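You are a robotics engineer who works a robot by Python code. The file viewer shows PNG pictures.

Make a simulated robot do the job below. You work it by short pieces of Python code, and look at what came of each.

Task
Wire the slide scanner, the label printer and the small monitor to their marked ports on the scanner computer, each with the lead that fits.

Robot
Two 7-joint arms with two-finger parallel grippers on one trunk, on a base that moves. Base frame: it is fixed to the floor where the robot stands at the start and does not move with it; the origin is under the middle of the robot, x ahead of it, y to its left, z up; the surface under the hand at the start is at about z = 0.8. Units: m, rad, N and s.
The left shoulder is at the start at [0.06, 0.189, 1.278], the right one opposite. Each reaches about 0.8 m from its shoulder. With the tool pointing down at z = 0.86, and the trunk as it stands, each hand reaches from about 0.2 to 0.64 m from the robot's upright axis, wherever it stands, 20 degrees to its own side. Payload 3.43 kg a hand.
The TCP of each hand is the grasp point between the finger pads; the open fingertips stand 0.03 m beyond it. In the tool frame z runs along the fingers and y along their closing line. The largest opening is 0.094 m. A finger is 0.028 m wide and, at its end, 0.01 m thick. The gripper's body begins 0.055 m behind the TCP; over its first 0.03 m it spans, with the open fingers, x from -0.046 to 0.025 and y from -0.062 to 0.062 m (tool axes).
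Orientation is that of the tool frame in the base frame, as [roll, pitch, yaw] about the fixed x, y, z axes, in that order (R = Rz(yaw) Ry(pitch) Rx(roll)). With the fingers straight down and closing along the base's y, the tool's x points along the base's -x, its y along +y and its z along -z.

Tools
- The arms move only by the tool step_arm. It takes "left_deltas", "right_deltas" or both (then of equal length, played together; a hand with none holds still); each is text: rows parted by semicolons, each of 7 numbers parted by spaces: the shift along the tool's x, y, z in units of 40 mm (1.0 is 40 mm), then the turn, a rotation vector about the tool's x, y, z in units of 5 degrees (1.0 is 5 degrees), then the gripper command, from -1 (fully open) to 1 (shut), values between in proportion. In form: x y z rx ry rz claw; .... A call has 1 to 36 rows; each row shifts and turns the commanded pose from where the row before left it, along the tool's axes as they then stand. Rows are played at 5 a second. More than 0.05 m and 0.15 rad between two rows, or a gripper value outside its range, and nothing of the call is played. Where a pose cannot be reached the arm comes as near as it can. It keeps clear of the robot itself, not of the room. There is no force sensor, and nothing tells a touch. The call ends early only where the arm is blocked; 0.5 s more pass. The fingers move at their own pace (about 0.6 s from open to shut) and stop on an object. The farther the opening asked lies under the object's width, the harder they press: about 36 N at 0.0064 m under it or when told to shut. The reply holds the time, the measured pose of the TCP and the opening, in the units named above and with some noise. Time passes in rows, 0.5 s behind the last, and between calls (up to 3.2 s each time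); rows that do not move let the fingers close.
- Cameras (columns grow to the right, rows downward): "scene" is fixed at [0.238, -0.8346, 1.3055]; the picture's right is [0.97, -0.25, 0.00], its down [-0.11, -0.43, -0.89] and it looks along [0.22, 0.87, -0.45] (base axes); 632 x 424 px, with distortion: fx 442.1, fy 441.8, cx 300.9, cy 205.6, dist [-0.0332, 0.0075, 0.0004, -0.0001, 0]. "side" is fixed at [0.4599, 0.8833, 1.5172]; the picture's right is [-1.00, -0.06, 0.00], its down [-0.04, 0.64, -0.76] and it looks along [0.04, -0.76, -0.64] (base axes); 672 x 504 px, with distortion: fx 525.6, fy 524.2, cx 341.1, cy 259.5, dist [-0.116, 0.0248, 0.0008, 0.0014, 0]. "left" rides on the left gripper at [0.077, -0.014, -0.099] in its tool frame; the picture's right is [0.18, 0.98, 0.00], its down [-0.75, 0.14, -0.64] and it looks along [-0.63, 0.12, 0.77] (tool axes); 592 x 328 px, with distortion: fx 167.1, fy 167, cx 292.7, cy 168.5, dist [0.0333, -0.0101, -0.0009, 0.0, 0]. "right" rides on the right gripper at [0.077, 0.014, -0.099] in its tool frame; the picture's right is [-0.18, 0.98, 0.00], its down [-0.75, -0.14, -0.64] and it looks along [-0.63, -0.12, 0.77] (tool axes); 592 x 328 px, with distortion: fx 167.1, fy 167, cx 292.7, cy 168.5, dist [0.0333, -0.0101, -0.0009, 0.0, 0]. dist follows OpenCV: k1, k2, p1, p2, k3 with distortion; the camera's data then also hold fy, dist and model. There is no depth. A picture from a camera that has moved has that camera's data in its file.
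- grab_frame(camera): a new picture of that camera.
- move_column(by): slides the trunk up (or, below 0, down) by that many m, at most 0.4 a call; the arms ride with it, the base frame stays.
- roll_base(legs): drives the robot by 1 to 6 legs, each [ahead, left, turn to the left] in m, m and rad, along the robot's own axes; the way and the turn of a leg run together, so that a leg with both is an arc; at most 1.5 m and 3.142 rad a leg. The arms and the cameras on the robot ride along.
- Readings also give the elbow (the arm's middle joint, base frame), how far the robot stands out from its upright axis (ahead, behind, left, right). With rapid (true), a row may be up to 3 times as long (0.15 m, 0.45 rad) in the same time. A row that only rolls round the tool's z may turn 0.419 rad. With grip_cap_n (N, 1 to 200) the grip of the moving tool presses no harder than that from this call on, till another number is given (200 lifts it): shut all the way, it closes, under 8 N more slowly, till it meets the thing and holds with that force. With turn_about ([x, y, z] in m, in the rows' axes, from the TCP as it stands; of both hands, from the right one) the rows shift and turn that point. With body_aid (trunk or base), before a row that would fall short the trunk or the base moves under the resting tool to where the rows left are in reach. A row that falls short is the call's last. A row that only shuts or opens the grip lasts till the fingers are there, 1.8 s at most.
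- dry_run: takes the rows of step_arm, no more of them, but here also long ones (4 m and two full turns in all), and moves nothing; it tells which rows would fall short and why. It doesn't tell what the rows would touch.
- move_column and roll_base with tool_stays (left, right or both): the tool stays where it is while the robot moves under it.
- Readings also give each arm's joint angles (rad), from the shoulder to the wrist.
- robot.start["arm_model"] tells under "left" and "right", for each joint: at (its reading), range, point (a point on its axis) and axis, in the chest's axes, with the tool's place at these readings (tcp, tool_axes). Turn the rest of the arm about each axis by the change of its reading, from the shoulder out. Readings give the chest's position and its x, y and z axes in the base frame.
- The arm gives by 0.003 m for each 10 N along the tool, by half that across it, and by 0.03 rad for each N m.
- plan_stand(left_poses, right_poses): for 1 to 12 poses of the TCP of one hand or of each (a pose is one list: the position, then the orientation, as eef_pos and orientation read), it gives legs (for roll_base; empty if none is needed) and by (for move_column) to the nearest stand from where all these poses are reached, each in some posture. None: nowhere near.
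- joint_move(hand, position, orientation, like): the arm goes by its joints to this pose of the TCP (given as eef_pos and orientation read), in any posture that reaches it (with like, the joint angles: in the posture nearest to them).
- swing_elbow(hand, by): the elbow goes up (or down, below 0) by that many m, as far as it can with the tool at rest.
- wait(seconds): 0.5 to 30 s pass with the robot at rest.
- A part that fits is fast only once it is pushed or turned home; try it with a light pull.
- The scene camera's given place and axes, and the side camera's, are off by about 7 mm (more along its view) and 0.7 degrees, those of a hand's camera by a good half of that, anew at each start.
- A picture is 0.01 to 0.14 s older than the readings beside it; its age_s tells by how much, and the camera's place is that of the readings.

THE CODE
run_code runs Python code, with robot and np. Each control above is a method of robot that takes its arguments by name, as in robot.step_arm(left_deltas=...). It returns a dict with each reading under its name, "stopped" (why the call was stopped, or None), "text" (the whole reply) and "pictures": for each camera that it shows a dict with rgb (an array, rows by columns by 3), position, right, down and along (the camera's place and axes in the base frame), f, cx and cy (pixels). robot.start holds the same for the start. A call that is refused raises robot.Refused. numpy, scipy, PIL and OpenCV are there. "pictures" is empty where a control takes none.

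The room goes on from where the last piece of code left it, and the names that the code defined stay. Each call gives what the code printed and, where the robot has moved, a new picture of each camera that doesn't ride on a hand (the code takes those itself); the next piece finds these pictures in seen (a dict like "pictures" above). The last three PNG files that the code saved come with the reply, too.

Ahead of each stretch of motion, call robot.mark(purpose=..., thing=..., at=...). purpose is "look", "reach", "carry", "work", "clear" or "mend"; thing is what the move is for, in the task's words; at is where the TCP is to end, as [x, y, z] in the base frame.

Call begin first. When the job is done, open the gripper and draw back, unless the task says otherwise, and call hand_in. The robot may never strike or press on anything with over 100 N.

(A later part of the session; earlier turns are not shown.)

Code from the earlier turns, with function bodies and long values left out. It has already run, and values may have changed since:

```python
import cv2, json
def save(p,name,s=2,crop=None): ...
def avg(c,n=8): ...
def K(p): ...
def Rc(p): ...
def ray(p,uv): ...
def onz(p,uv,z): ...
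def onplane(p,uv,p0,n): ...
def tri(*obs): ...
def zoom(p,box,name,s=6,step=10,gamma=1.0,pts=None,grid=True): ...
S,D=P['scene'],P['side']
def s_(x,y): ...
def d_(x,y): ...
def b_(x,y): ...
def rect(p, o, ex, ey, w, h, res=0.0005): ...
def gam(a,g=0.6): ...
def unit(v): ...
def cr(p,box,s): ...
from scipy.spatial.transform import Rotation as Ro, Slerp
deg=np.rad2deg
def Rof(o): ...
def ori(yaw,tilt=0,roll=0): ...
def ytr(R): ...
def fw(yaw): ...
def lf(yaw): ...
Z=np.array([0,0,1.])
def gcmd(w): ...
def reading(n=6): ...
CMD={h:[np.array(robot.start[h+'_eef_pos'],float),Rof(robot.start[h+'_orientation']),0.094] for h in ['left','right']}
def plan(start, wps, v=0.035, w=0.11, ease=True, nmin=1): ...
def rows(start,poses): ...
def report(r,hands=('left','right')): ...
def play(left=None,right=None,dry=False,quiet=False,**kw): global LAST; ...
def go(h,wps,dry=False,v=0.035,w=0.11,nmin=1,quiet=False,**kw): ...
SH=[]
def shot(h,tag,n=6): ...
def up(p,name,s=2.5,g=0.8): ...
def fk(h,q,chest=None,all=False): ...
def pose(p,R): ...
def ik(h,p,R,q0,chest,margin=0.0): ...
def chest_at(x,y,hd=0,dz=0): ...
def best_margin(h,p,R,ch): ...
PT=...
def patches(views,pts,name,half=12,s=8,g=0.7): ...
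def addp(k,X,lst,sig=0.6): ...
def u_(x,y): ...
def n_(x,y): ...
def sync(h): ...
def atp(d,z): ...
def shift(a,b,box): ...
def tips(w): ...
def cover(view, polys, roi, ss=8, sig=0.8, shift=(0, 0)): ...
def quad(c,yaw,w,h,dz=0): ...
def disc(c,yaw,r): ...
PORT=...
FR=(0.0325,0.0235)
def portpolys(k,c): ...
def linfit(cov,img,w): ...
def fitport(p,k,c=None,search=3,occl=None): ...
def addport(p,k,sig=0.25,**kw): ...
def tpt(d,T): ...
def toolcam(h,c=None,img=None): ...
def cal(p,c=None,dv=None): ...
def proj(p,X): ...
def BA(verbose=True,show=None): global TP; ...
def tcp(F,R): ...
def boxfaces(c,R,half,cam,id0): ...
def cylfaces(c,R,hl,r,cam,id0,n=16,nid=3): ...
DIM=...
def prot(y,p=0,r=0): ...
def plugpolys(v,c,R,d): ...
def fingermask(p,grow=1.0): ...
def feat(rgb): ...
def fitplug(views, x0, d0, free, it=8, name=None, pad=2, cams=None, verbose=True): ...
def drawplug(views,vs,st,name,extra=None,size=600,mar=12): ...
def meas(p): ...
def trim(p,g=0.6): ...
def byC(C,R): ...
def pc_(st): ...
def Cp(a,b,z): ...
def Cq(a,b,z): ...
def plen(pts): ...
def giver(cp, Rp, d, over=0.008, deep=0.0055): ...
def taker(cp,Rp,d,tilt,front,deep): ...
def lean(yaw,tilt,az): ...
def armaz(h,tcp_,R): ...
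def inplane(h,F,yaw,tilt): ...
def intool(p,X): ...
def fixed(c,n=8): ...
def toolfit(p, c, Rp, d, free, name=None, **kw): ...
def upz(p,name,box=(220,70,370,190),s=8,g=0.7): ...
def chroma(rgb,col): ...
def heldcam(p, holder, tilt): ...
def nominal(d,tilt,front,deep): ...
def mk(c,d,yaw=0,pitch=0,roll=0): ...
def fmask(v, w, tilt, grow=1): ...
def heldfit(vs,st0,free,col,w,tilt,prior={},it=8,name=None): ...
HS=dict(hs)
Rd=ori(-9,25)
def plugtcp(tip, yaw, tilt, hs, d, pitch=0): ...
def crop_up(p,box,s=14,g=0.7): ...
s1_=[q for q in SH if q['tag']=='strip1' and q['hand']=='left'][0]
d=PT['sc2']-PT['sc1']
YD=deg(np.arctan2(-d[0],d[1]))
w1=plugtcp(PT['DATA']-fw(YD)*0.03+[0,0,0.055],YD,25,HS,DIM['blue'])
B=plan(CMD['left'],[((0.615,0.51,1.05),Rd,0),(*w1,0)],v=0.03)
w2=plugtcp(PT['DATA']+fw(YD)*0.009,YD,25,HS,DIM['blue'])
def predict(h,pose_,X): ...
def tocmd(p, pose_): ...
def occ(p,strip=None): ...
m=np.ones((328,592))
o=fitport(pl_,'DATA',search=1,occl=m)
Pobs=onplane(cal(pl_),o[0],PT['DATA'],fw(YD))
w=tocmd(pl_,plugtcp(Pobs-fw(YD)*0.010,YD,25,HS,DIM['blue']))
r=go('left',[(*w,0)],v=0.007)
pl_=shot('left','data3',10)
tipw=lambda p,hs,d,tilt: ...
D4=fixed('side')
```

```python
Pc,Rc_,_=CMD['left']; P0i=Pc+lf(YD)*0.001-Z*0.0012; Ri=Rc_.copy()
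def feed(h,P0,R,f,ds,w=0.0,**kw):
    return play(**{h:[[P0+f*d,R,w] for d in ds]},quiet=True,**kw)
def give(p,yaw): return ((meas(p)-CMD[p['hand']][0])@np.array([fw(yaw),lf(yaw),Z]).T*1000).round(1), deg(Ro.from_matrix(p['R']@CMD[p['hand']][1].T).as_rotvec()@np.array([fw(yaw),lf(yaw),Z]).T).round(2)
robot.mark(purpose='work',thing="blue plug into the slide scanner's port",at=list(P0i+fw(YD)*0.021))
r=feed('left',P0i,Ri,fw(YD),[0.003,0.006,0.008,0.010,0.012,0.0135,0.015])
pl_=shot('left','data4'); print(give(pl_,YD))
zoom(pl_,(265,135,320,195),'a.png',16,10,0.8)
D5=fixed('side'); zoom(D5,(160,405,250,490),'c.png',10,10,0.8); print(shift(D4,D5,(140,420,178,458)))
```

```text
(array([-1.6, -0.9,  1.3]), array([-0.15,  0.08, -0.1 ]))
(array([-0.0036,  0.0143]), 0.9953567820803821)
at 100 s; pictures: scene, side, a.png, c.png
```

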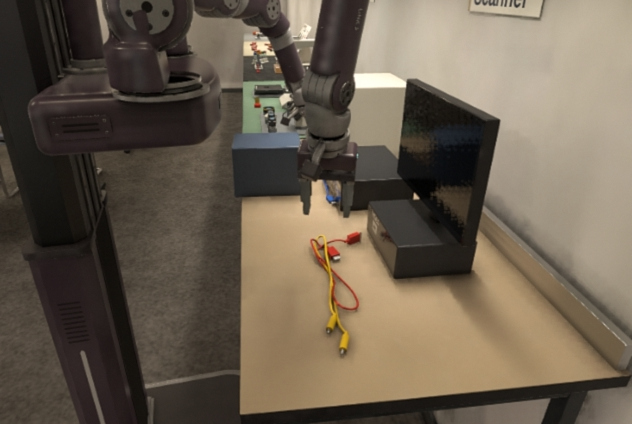

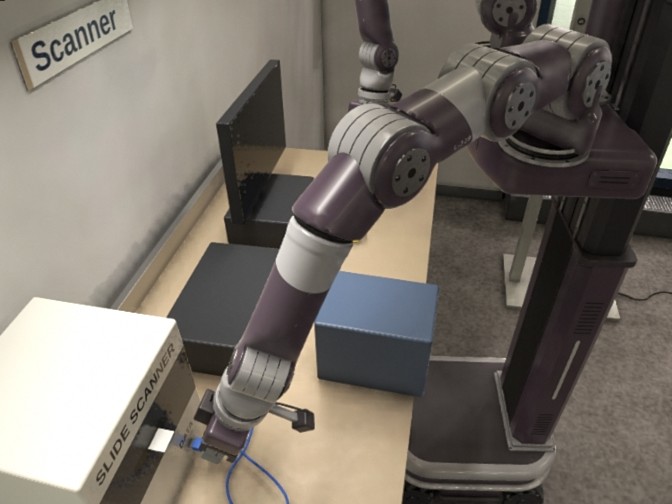

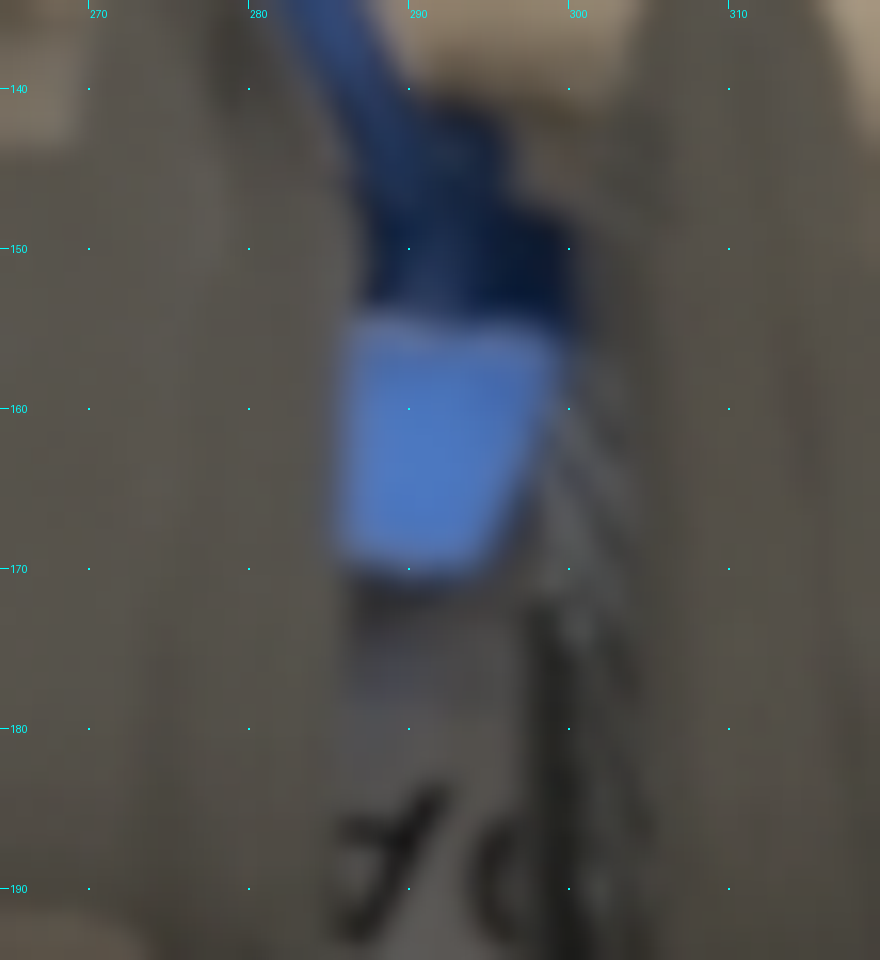

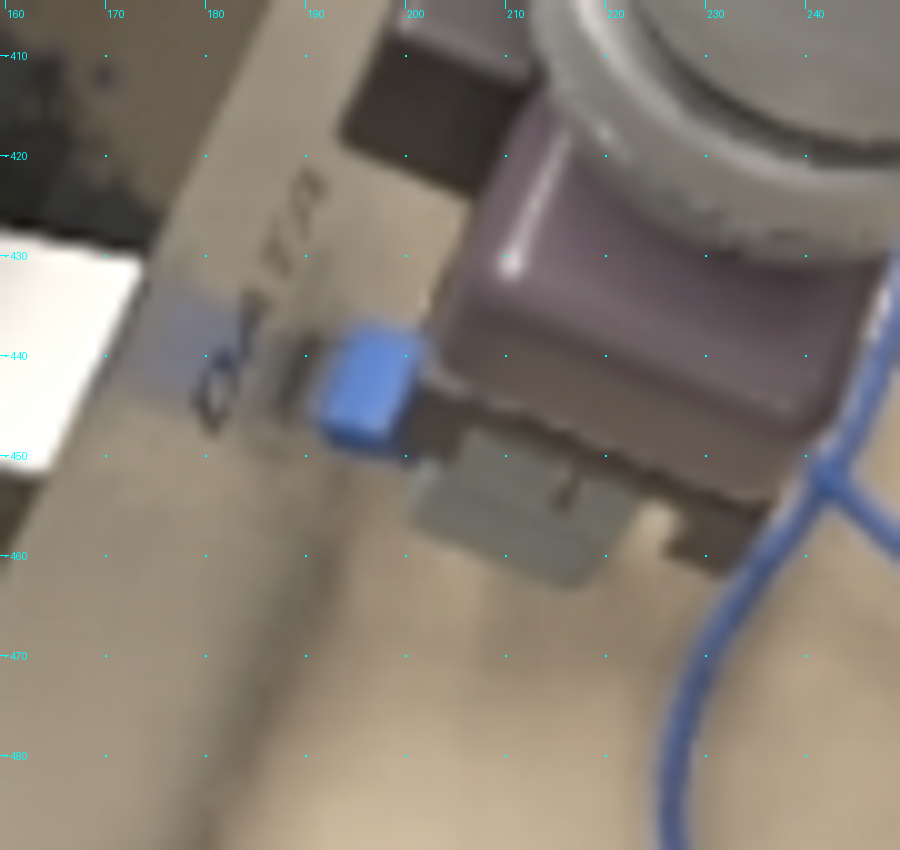

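```python
r=feed('left',P0i,Ri,fw(YD),[0.0165,0.018,0.019])
pl_=shot('left','data5'); print(give(pl_,YD))
D6=fixed('side'); zoom(D6,(160,405,250,490),'c.png',10,10,0.8); print(shift(D4,D6,(140,420,178,458)),shift(D5,D6,(199,448,226,466)),shift(D4,D5,(208,448,235,466)))
zoom(pl_,(265,135,320,195),'a.png',16,10,0.8)
```

```text
(array([-2.5, -1.1,  0.9]), array([-0.15,  0.14, -0.22]))
(array([0.0022, 0.0204]), 0.9938630741496883) (array([-1.58  , -0.5783]), 0.9885979446123873) (array([-10.041 ,  -0.5052]), 0.8892695568530682)
at 101 s; pictures: scene, side, c.png, a.png
```

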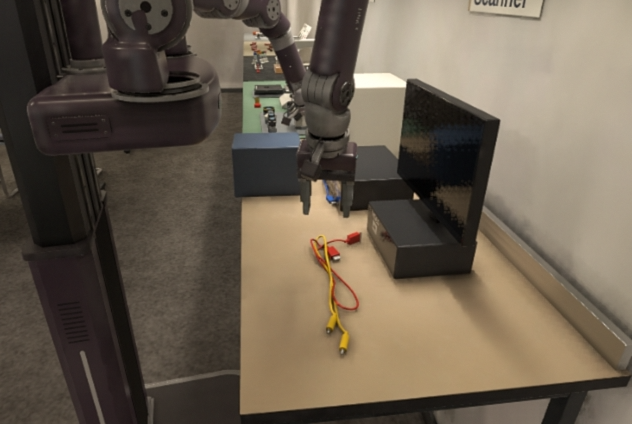

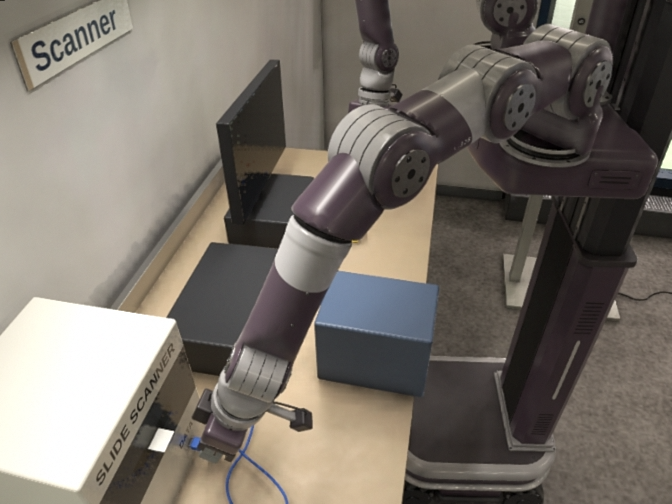

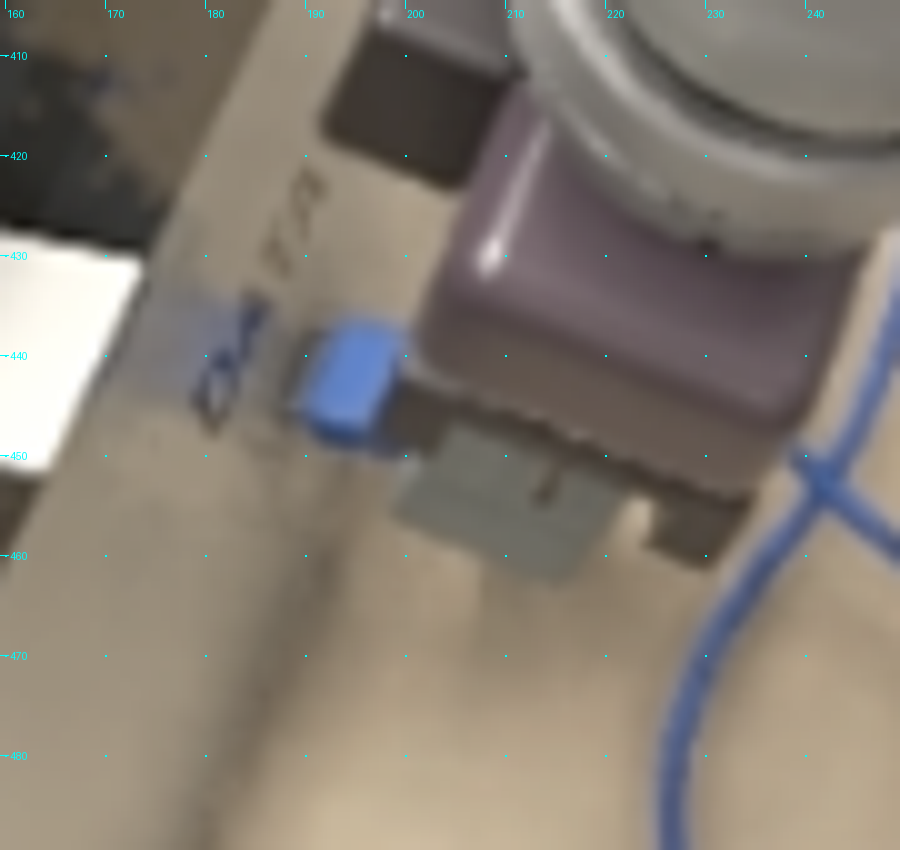

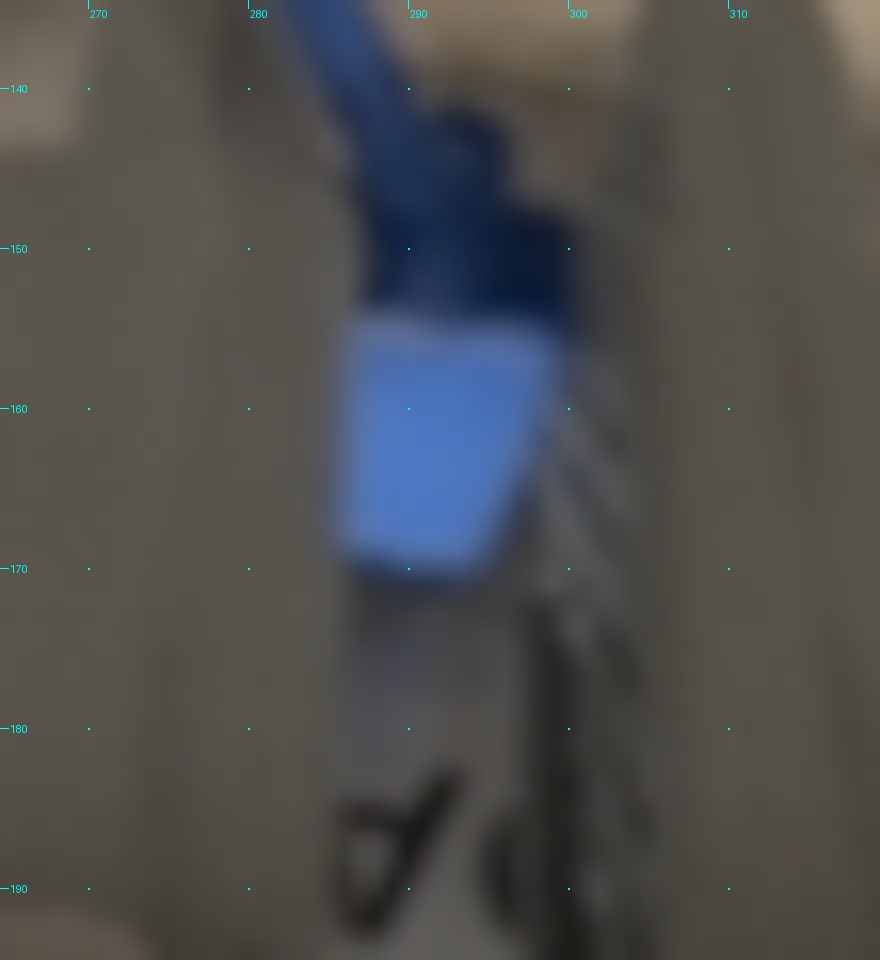

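```python
r=feed('left',P0i,Ri,fw(YD),[0.0205,0.022,0.023,0.024])
pl_=shot('left','data6'); print(give(pl_,YD))
D7=fixed('side'); zoom(D7,(160,405,250,490),'c.png',10,10,0.8); print(shift(D4,D7,(140,420,178,458)),shift(D6,D7,(198,448,224,465)))
print('tip-port',(tipw(pl_,HS,DIM['blue'],25)-Pobs)@np.array([fw(YD),lf(YD),Z]).T*1000)
zoom(pl_,(265,135,320,195),'a.png',16,10,0.8)
```

```text
(array([-3.5, -1.1,  0.9]), array([-0.15,  0.37,  0.18]))
(array([0.0042, 0.0248]), 0.990899363923674) (array([-2.7637, -0.6812]), 0.9452826205338232)
tip-port [10.6755 -0.1064  0.0219]
at 102 s; pictures: scene, side, c.png, a.png
```

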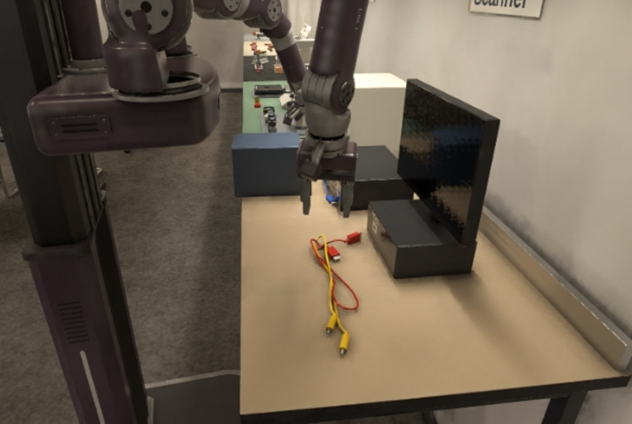

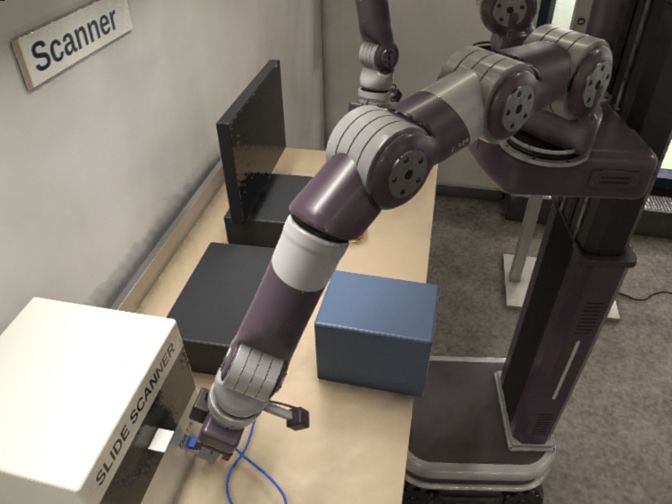

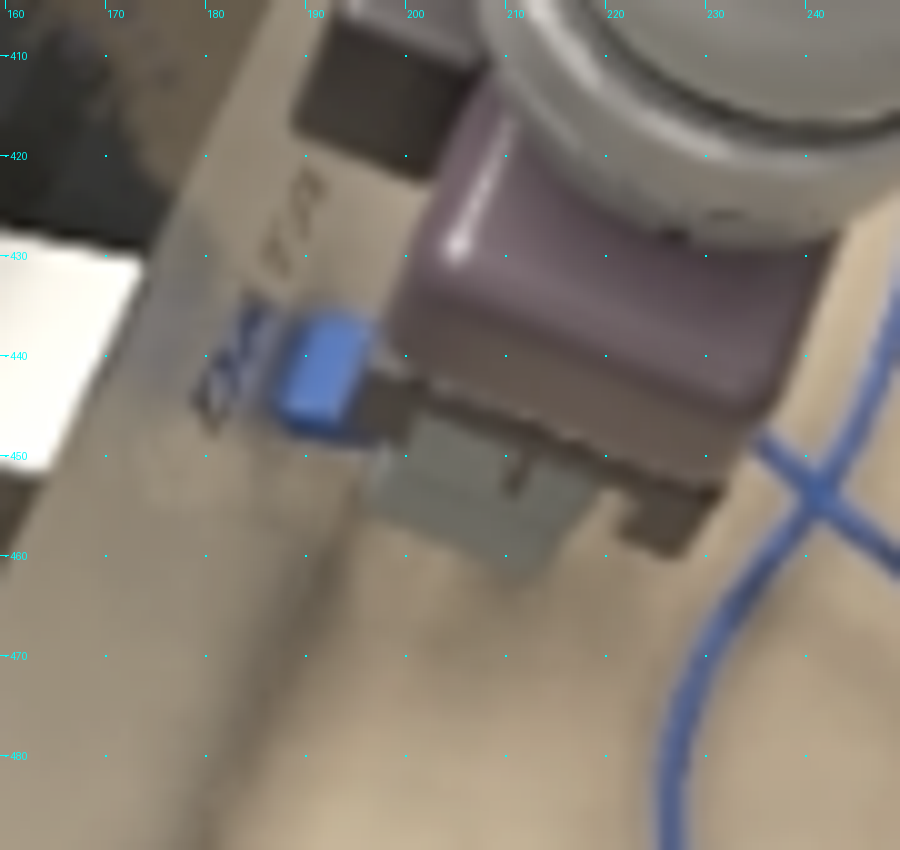

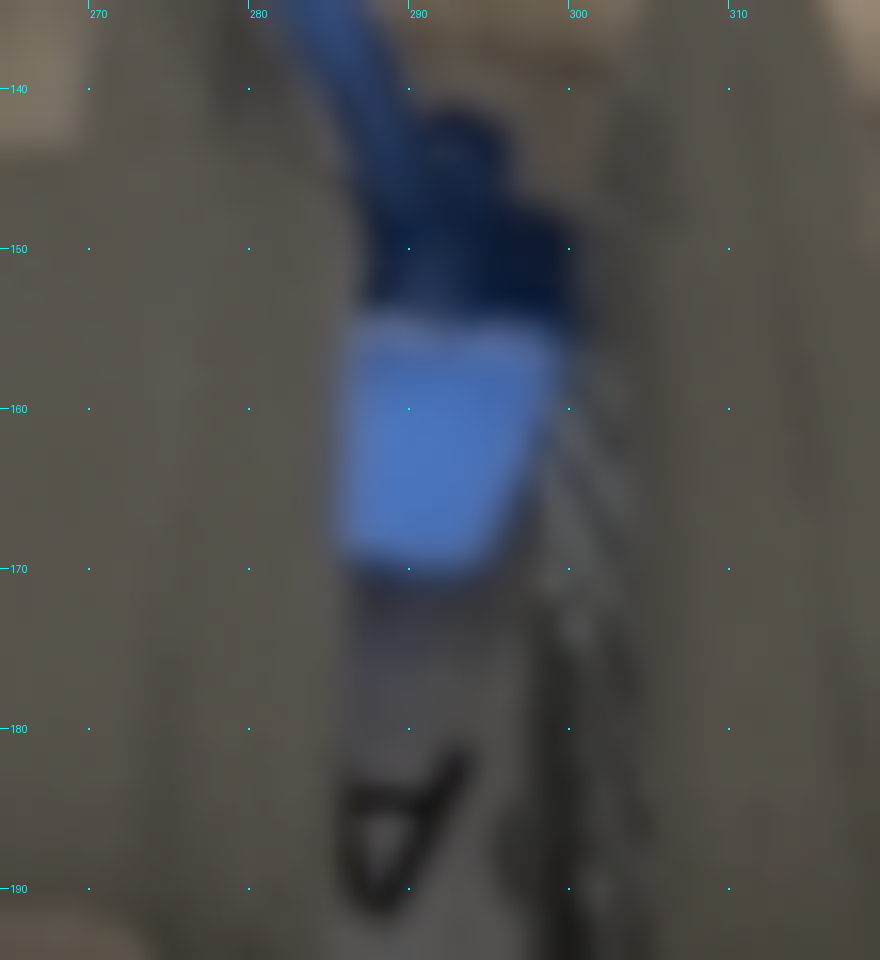

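```python
r=feed('left',P0i,Ri,fw(YD),[0.0253,0.0265])
pl_=shot('left','data7'); print(give(pl_,YD))
D8=fixed('side'); zoom(D8,(160,405,250,490),'c.png',10,10,0.8); print(shift(D4,D8,(140,420,178,458)),shift(D7,D8,(195,448,221,465)),shift(D7,D8,(184,433,196,451)))
print('tip-port',(tipw(pl_,HS,DIM['blue'],25)-Pobs)@np.array([fw(YD),lf(YD),Z]).T*1000)
```

```text
(array([-5.3, -0.9,  1. ]), array([-0.26,  0.48,  0.02]))
(array([0.0093, 0.015 ]), 0.989227855697655) (array([-0.4272, -0.1317]), 0.9792650076403685) (array([-0.315 , -0.1643]), 0.9647467743766426)
tip-port [11.351  -0.0936  0.0972]
at 103 s; pictures: scene, side, c.png
```

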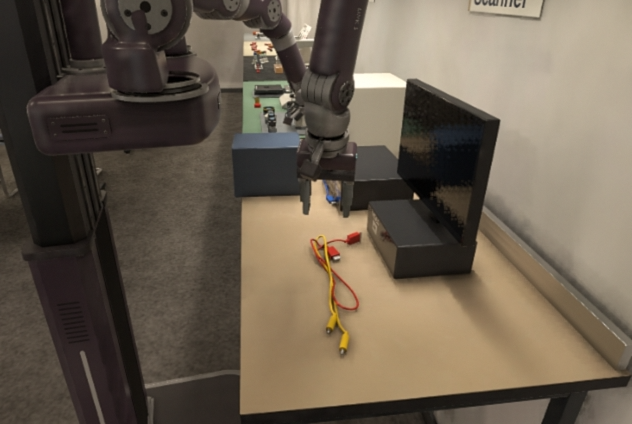

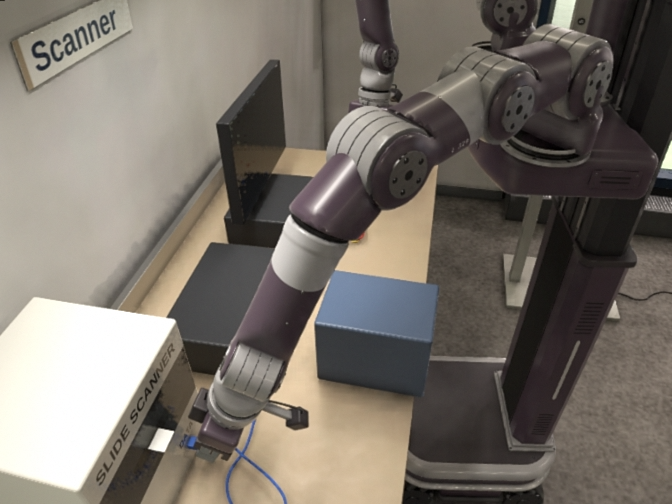

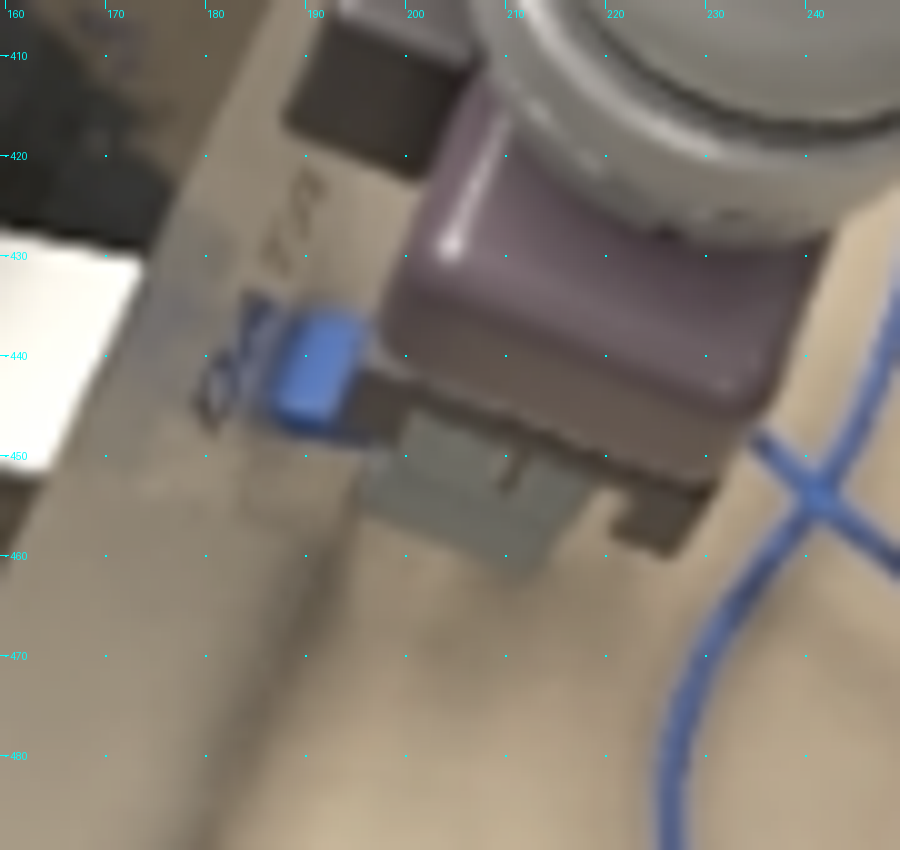

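```python
r=feed('left',P0i,Ri,fw(YD),[0.0235,0.0205,0.0190])
pl_=shot('left','data8'); print(give(pl_,YD))
D9=fixed('side'); zoom(D9,(160,405,250,490),'c.png',10,10,0.8); print(shift(D8,D9,(195,448,221,465)),shift(D8,D9,(184,433,195,451)))
print('tip-port',(tipw(pl_,HS,DIM['blue'],25)-Pobs)@np.array([fw(YD),lf(YD),Z]).T*1000)
```

```text
(array([ 1.7, -1.3,  1. ]), array([-0.15, -0.03, -0.1 ]))
(array([0.0926, 0.0503]), 0.9952849928488471) (array([0.066 , 0.0629]), 0.9916779512139378)
tip-port [10.9429 -0.6027  0.5199]
at 104 s; pictures: scene, side, c.png
```

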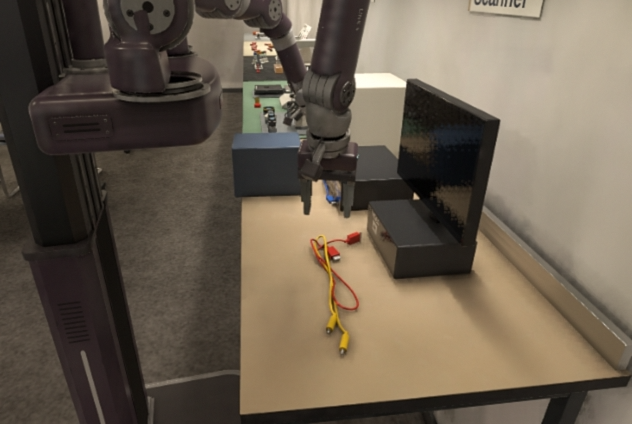

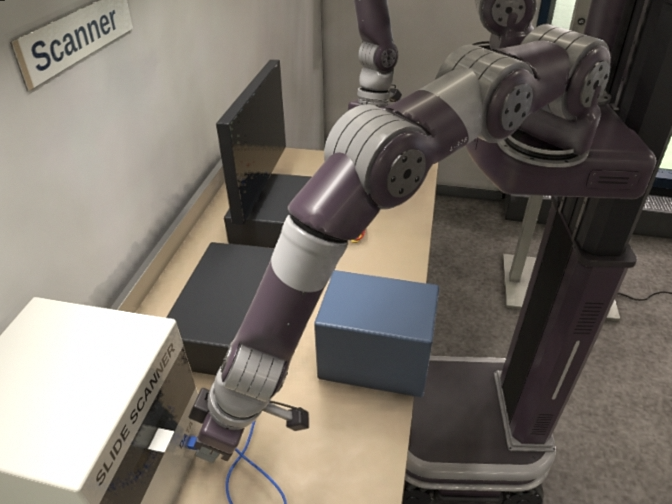

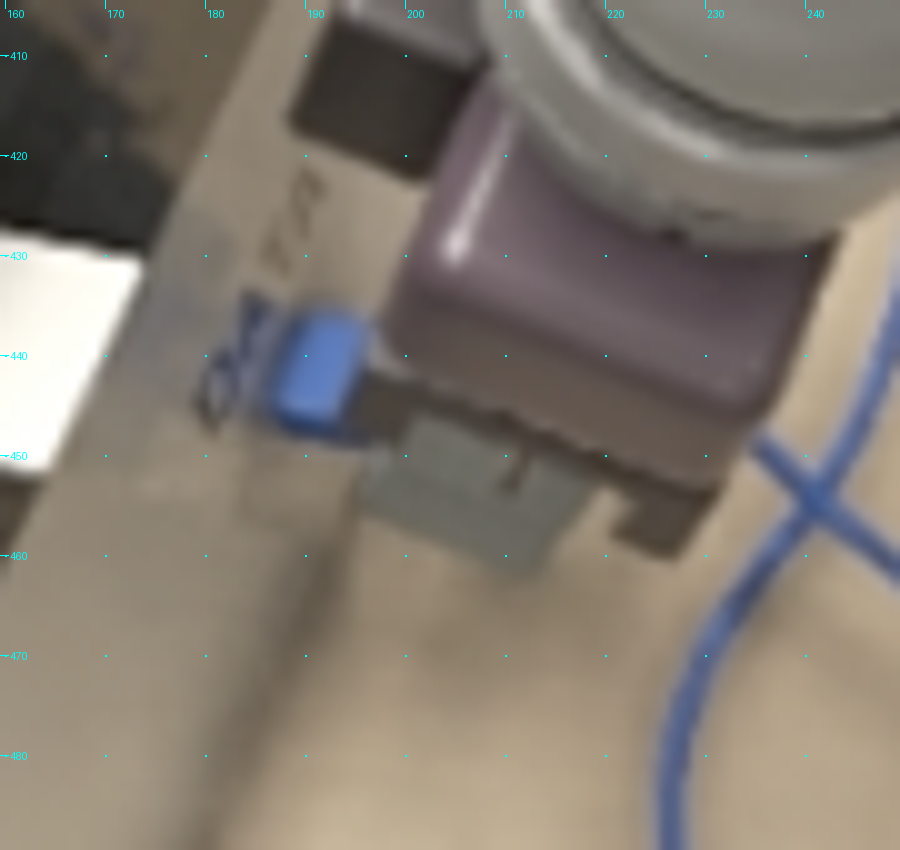

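```python
heap=[q for q in SH if q['tag']=='heap4'][0]
c0=onz(cal(D9),(301.5,301.5),0.8065)
Dh=fixed('side',4)
robot.mark(purpose='clear',thing="blue plug in the slide scanner's port",at=list(P0i+[-0.02,0,0.12]))
Pn=P0i+fw(YD)*0.021
A=[[Pn,Ri,0.0],[Pn,Ri,0.036]]
Ry=ori(-97,0); hov=np.array([0.573,0.165,0.905])
A2=plan(A[-1],[(Pn-Ri[:,2]*0.04+[0,0,0.005],Ri,0.04),(Pn+[-0.035,-0.02,0.13],ori(-15,18),0.04),((0.585,0.30,1.03),ori(-55,6),0.03),((0.573,0.18,0.98),ori(-92,0),0.015),(hov,Ry,0.01)],v=0.03,w=0.1)
print(c0); r=play(left=A+A2,dry=True)
if 'every row' in r['text']:
    r=play(left=A+A2[:5]); D10=fixed('side'); zoom(D10,(160,405,250,490),'c.png',10,10,0.8)
    robot.mark(purpose='reach',thing='second blue plug',at=list(hov))
    r=play(left=A2[5:]); print(r['left_joint angles']); pl_=shot('left','b1hover'); up(pl_,'a.png')
```

```text
[0.5833 0.1582 0.8065]
every row is in reach
left t 106.2 pos [0.6369 0.4867 0.9816] ytr [-13.4  19.1  -0.1] err mm [-0.2  0.   1.9] rot [-0.18  0.05  0.26] grip 0.0397 stopped None
left t 110.9 pos [0.5729 0.164  0.9073] ytr [-96.8  -0.    0. ] err mm [-0.1 -1.   2.3] rot [-0.   -0.03  0.19] grip 0.0107 stopped None
[-0.068, 1.005, 0.284, 1.73, -0.007, 0.12, -1.616]
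at 111 s; pictures: scene, side, c.png, a.png
```

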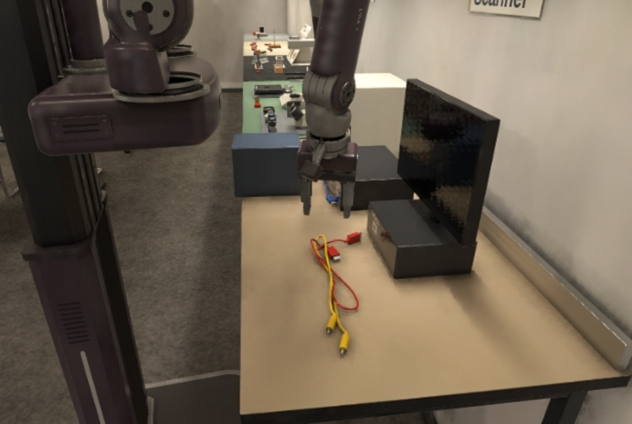

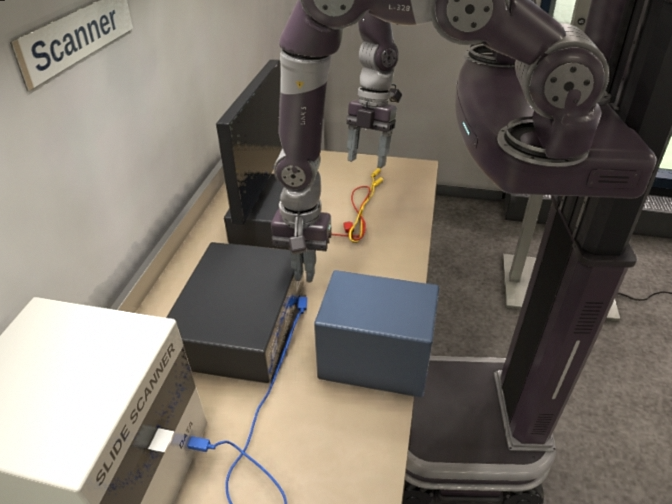

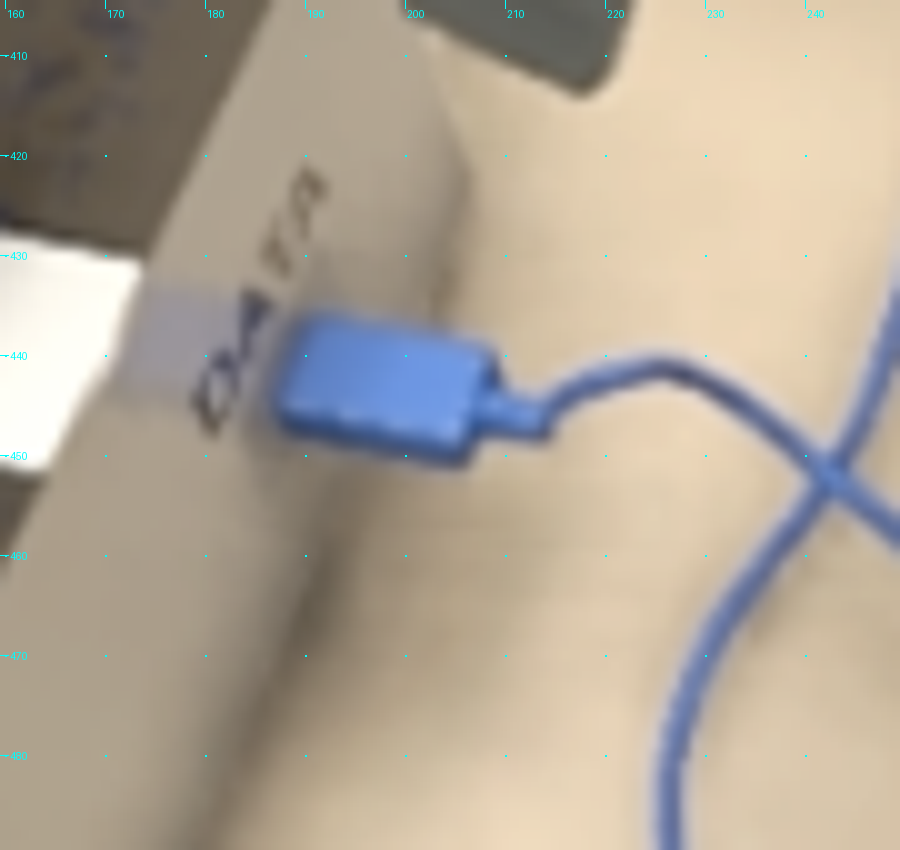

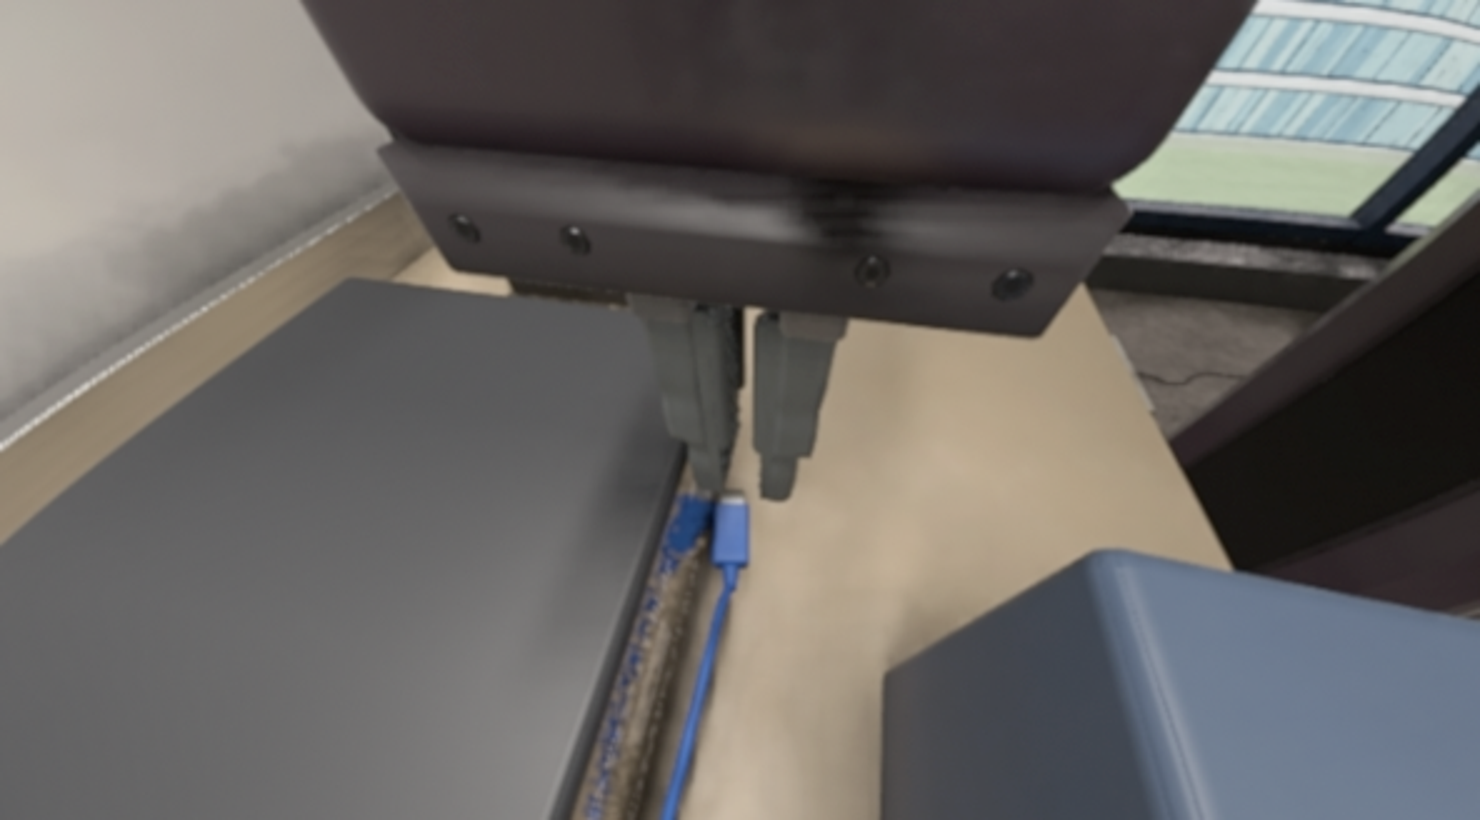

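```python
print(trim(pl_,0.5))
DIM['blue'].update(W=0.016)
sb=fitplug([pl_],[0.5833,0.1582,0.8065,-88,0,0],DIM['blue'],['x','y','yaw'],name='a.png',pad=1)
YC=-6.8
def face_d(X): return (np.array(PT['MONITOR'])-X)@fw(YC)
print('plug from face',face_d(pc_(sb)),'top edge',[face_d(onz(cal(pl_),u_(*uv),0.885)) for uv in [(686,452),(636,620),(563,818)]], 'c1',face_d(PT['c1']),face_d(PT['c2']))
print('printer corner',onz(cal(pl_),u_(1100,548),0.94))
```

```text
[-0.0003 -0.0009  0.0018]
{'x': 0.5825, 'y': 0.162, 'z': 0.8065, 'yaw': -84.1598, 'pitch': 0.0, 'roll': 0.0} rms 14.29
plug from face 0.01007189872805656 top edge [np.float64(-0.00030440315791554996), np.float64(0.001149983243165422), np.float64(-0.0005599434552649822)] c1 -0.0019116893934544446 -0.001549117832886672
printer corner [0.5167 0.2137 0.94  ]
at 111 s; pictures: a.png
```

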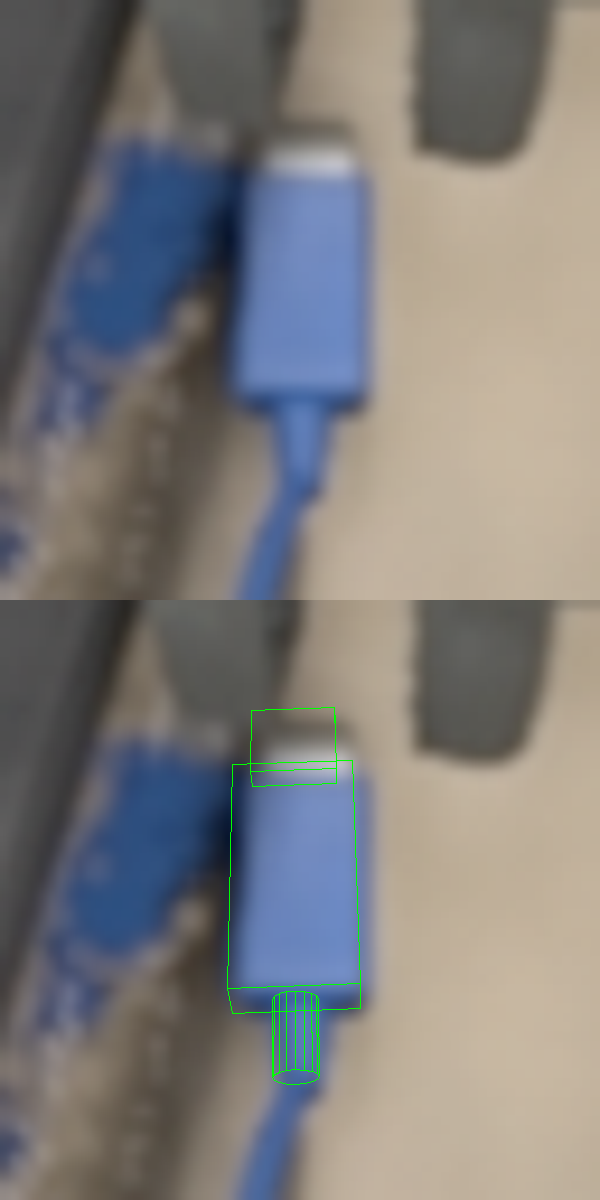

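```python
F0=np.array([0.5717,0.164,0.809]); dv_=np.array([-0.036,-0.088,0])
def Ft(F,R=Ry): return tcp(F,R)
robot.mark(purpose='mend',thing='second blue plug, slid clear of the computer',at=list(Ft(F0+dv_)))
A=plan(CMD['left'],[(Ft(F0+[0,0,0.02]),Ry,0.0),(Ft(F0+[0,0,0.004]),Ry,0.0)],v=0.018)+[[Ft(F0),Ry,0.0]]
A+=plan(A[-1],[(Ft(F0+[-0.012,-0.045,0]),Ry,0),(Ft(F0+dv_),Ry,0)],v=0.014)
cb=np.array([0.5813,0.163,0.8065])+dv_
t1,Rt=taker(cb,prot(-87.5),DIM['blue'],-10,0.0175,0.003)
r=play(left=A+plan(A[-1],[(t1+[0,0,0.02],Rt,0.04),(t1,Rt,0.04)]),dry=True)
if 'every row' in r['text']:
    r=play(left=A); p=shot('left','dragged'); print(give(p,0))
    robot.mark(purpose='reach',thing='second blue plug',at=list(t1))
    r=go('left',[(Ft(F0+dv_+[0,0,0.012]),Ry,0.0),(t1+[0,0,0.022],Rt,0.04)],v=0.012,w=0.06); print(r['left_joint angles'])
    pl_=shot('left','b1hov2'); upz(pl_,'a.png')
    sb=fitplug([pl_],[*cb,-87.5,0,0],DIM['blue'],['x','y','yaw'],name='b.png')
```

```text
every row is in reach
left t 114.4 pos [0.535  0.0753 0.8398] ytr [-96.9  -0.    0.3] err mm [-0.7 -0.7  0.8] rot [-0.03 -0.26  0.14] grip 0.0001 stopped None
(array([-0.7, -0.8,  0.2]), array([-0.03, -0.26,  0.14]))
left t 116.6 pos [0.5454 0.0817 0.8592] ytr [-87.5  -9.9  -0.2] err mm [0.3 1.4 1.8] rot [-0.15  0.2   0.01] grip 0.0401 stopped None
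[-0.4, 0.915, 0.785, 1.246, -0.525, 0.311, -0.618]
{'x': 0.5445, 'y': 0.0756, 'z': 0.8065, 'yaw': -87.2442, 'pitch': 0.0, 'roll': 0.0} rms 0.99
at 117 s; pictures: scene, side, a.png, b.png
```

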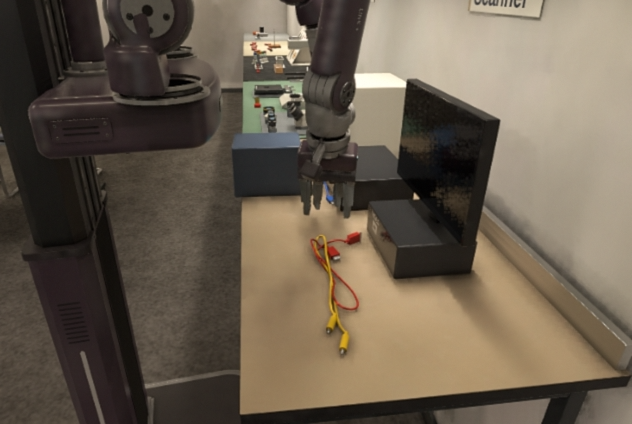

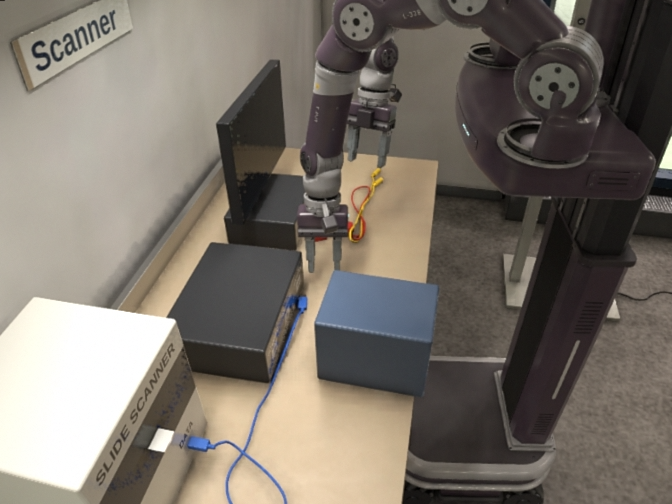

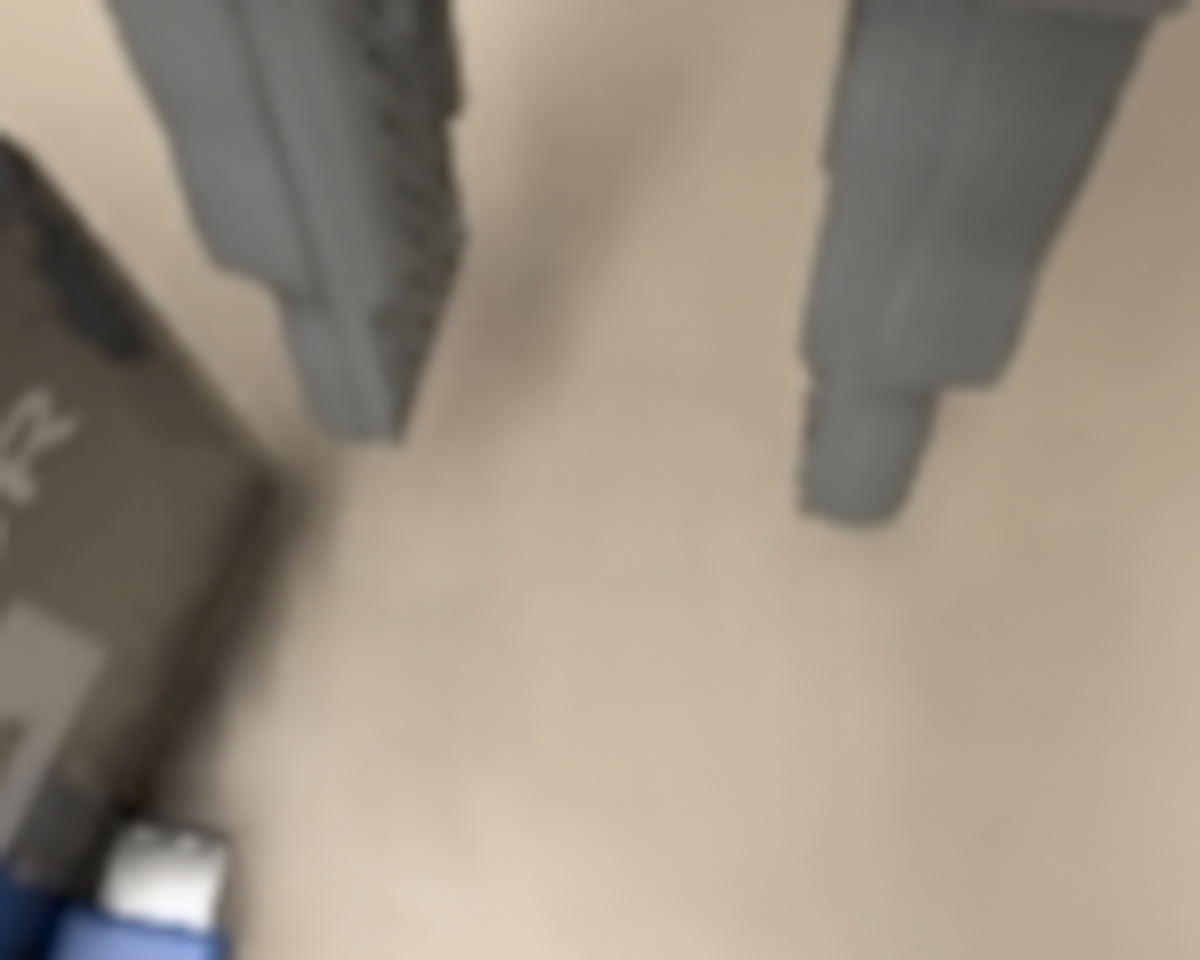

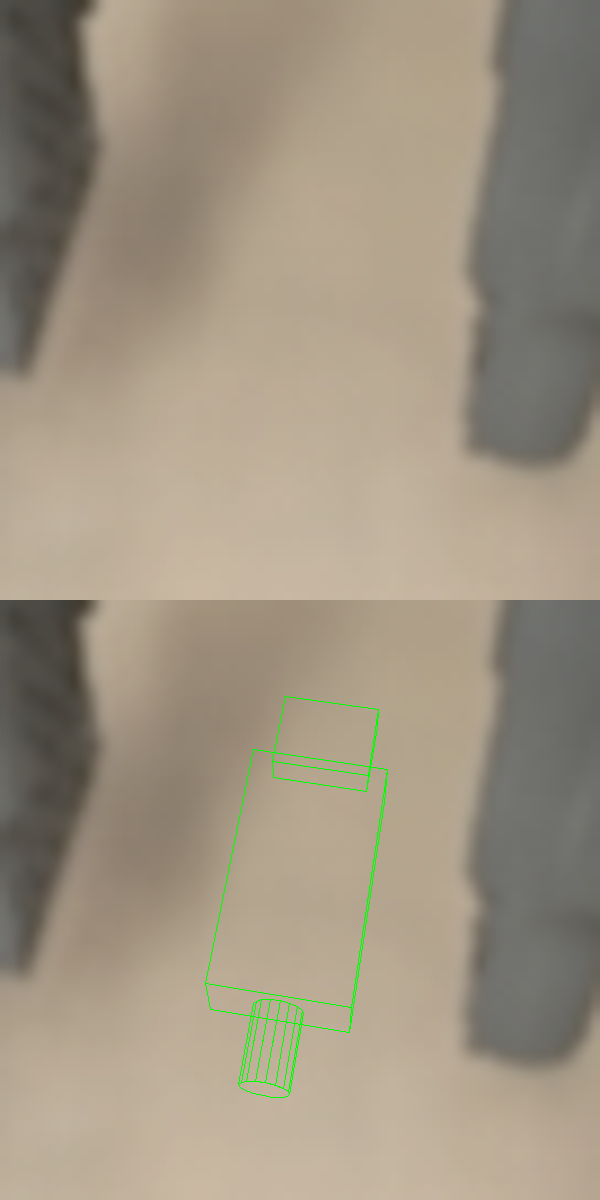

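```python
trim(pl_,0.4)
h1=[q for q in SH if q['tag']=='b1hover'][0]; dg=[q for q in SH if q['tag']=='dragged'][0]
for q,n in [(h1,'a.png'),(dg,'b.png'),(pl_,'c.png')]:
    uv=proj(cal(q),[0.5813,0.163,0.81]); b=(int(uv[0])-35,max(0,int(uv[1])-35),int(uv[0])+35,max(0,int(uv[1])-35)+70)
    Rp=prot(-87.5); pts=[np.array([0.5813,0.163,0.811])+Rp@[a*0.0145,b_*0.008,0] for a in(1,-1) for b_ in (1,-1)]
    zoom(q,b,n,12,10,0.7,pts=proj(cal(q),pts))
```

```text
at 117 s; pictures: a.png, b.png, c.png
```

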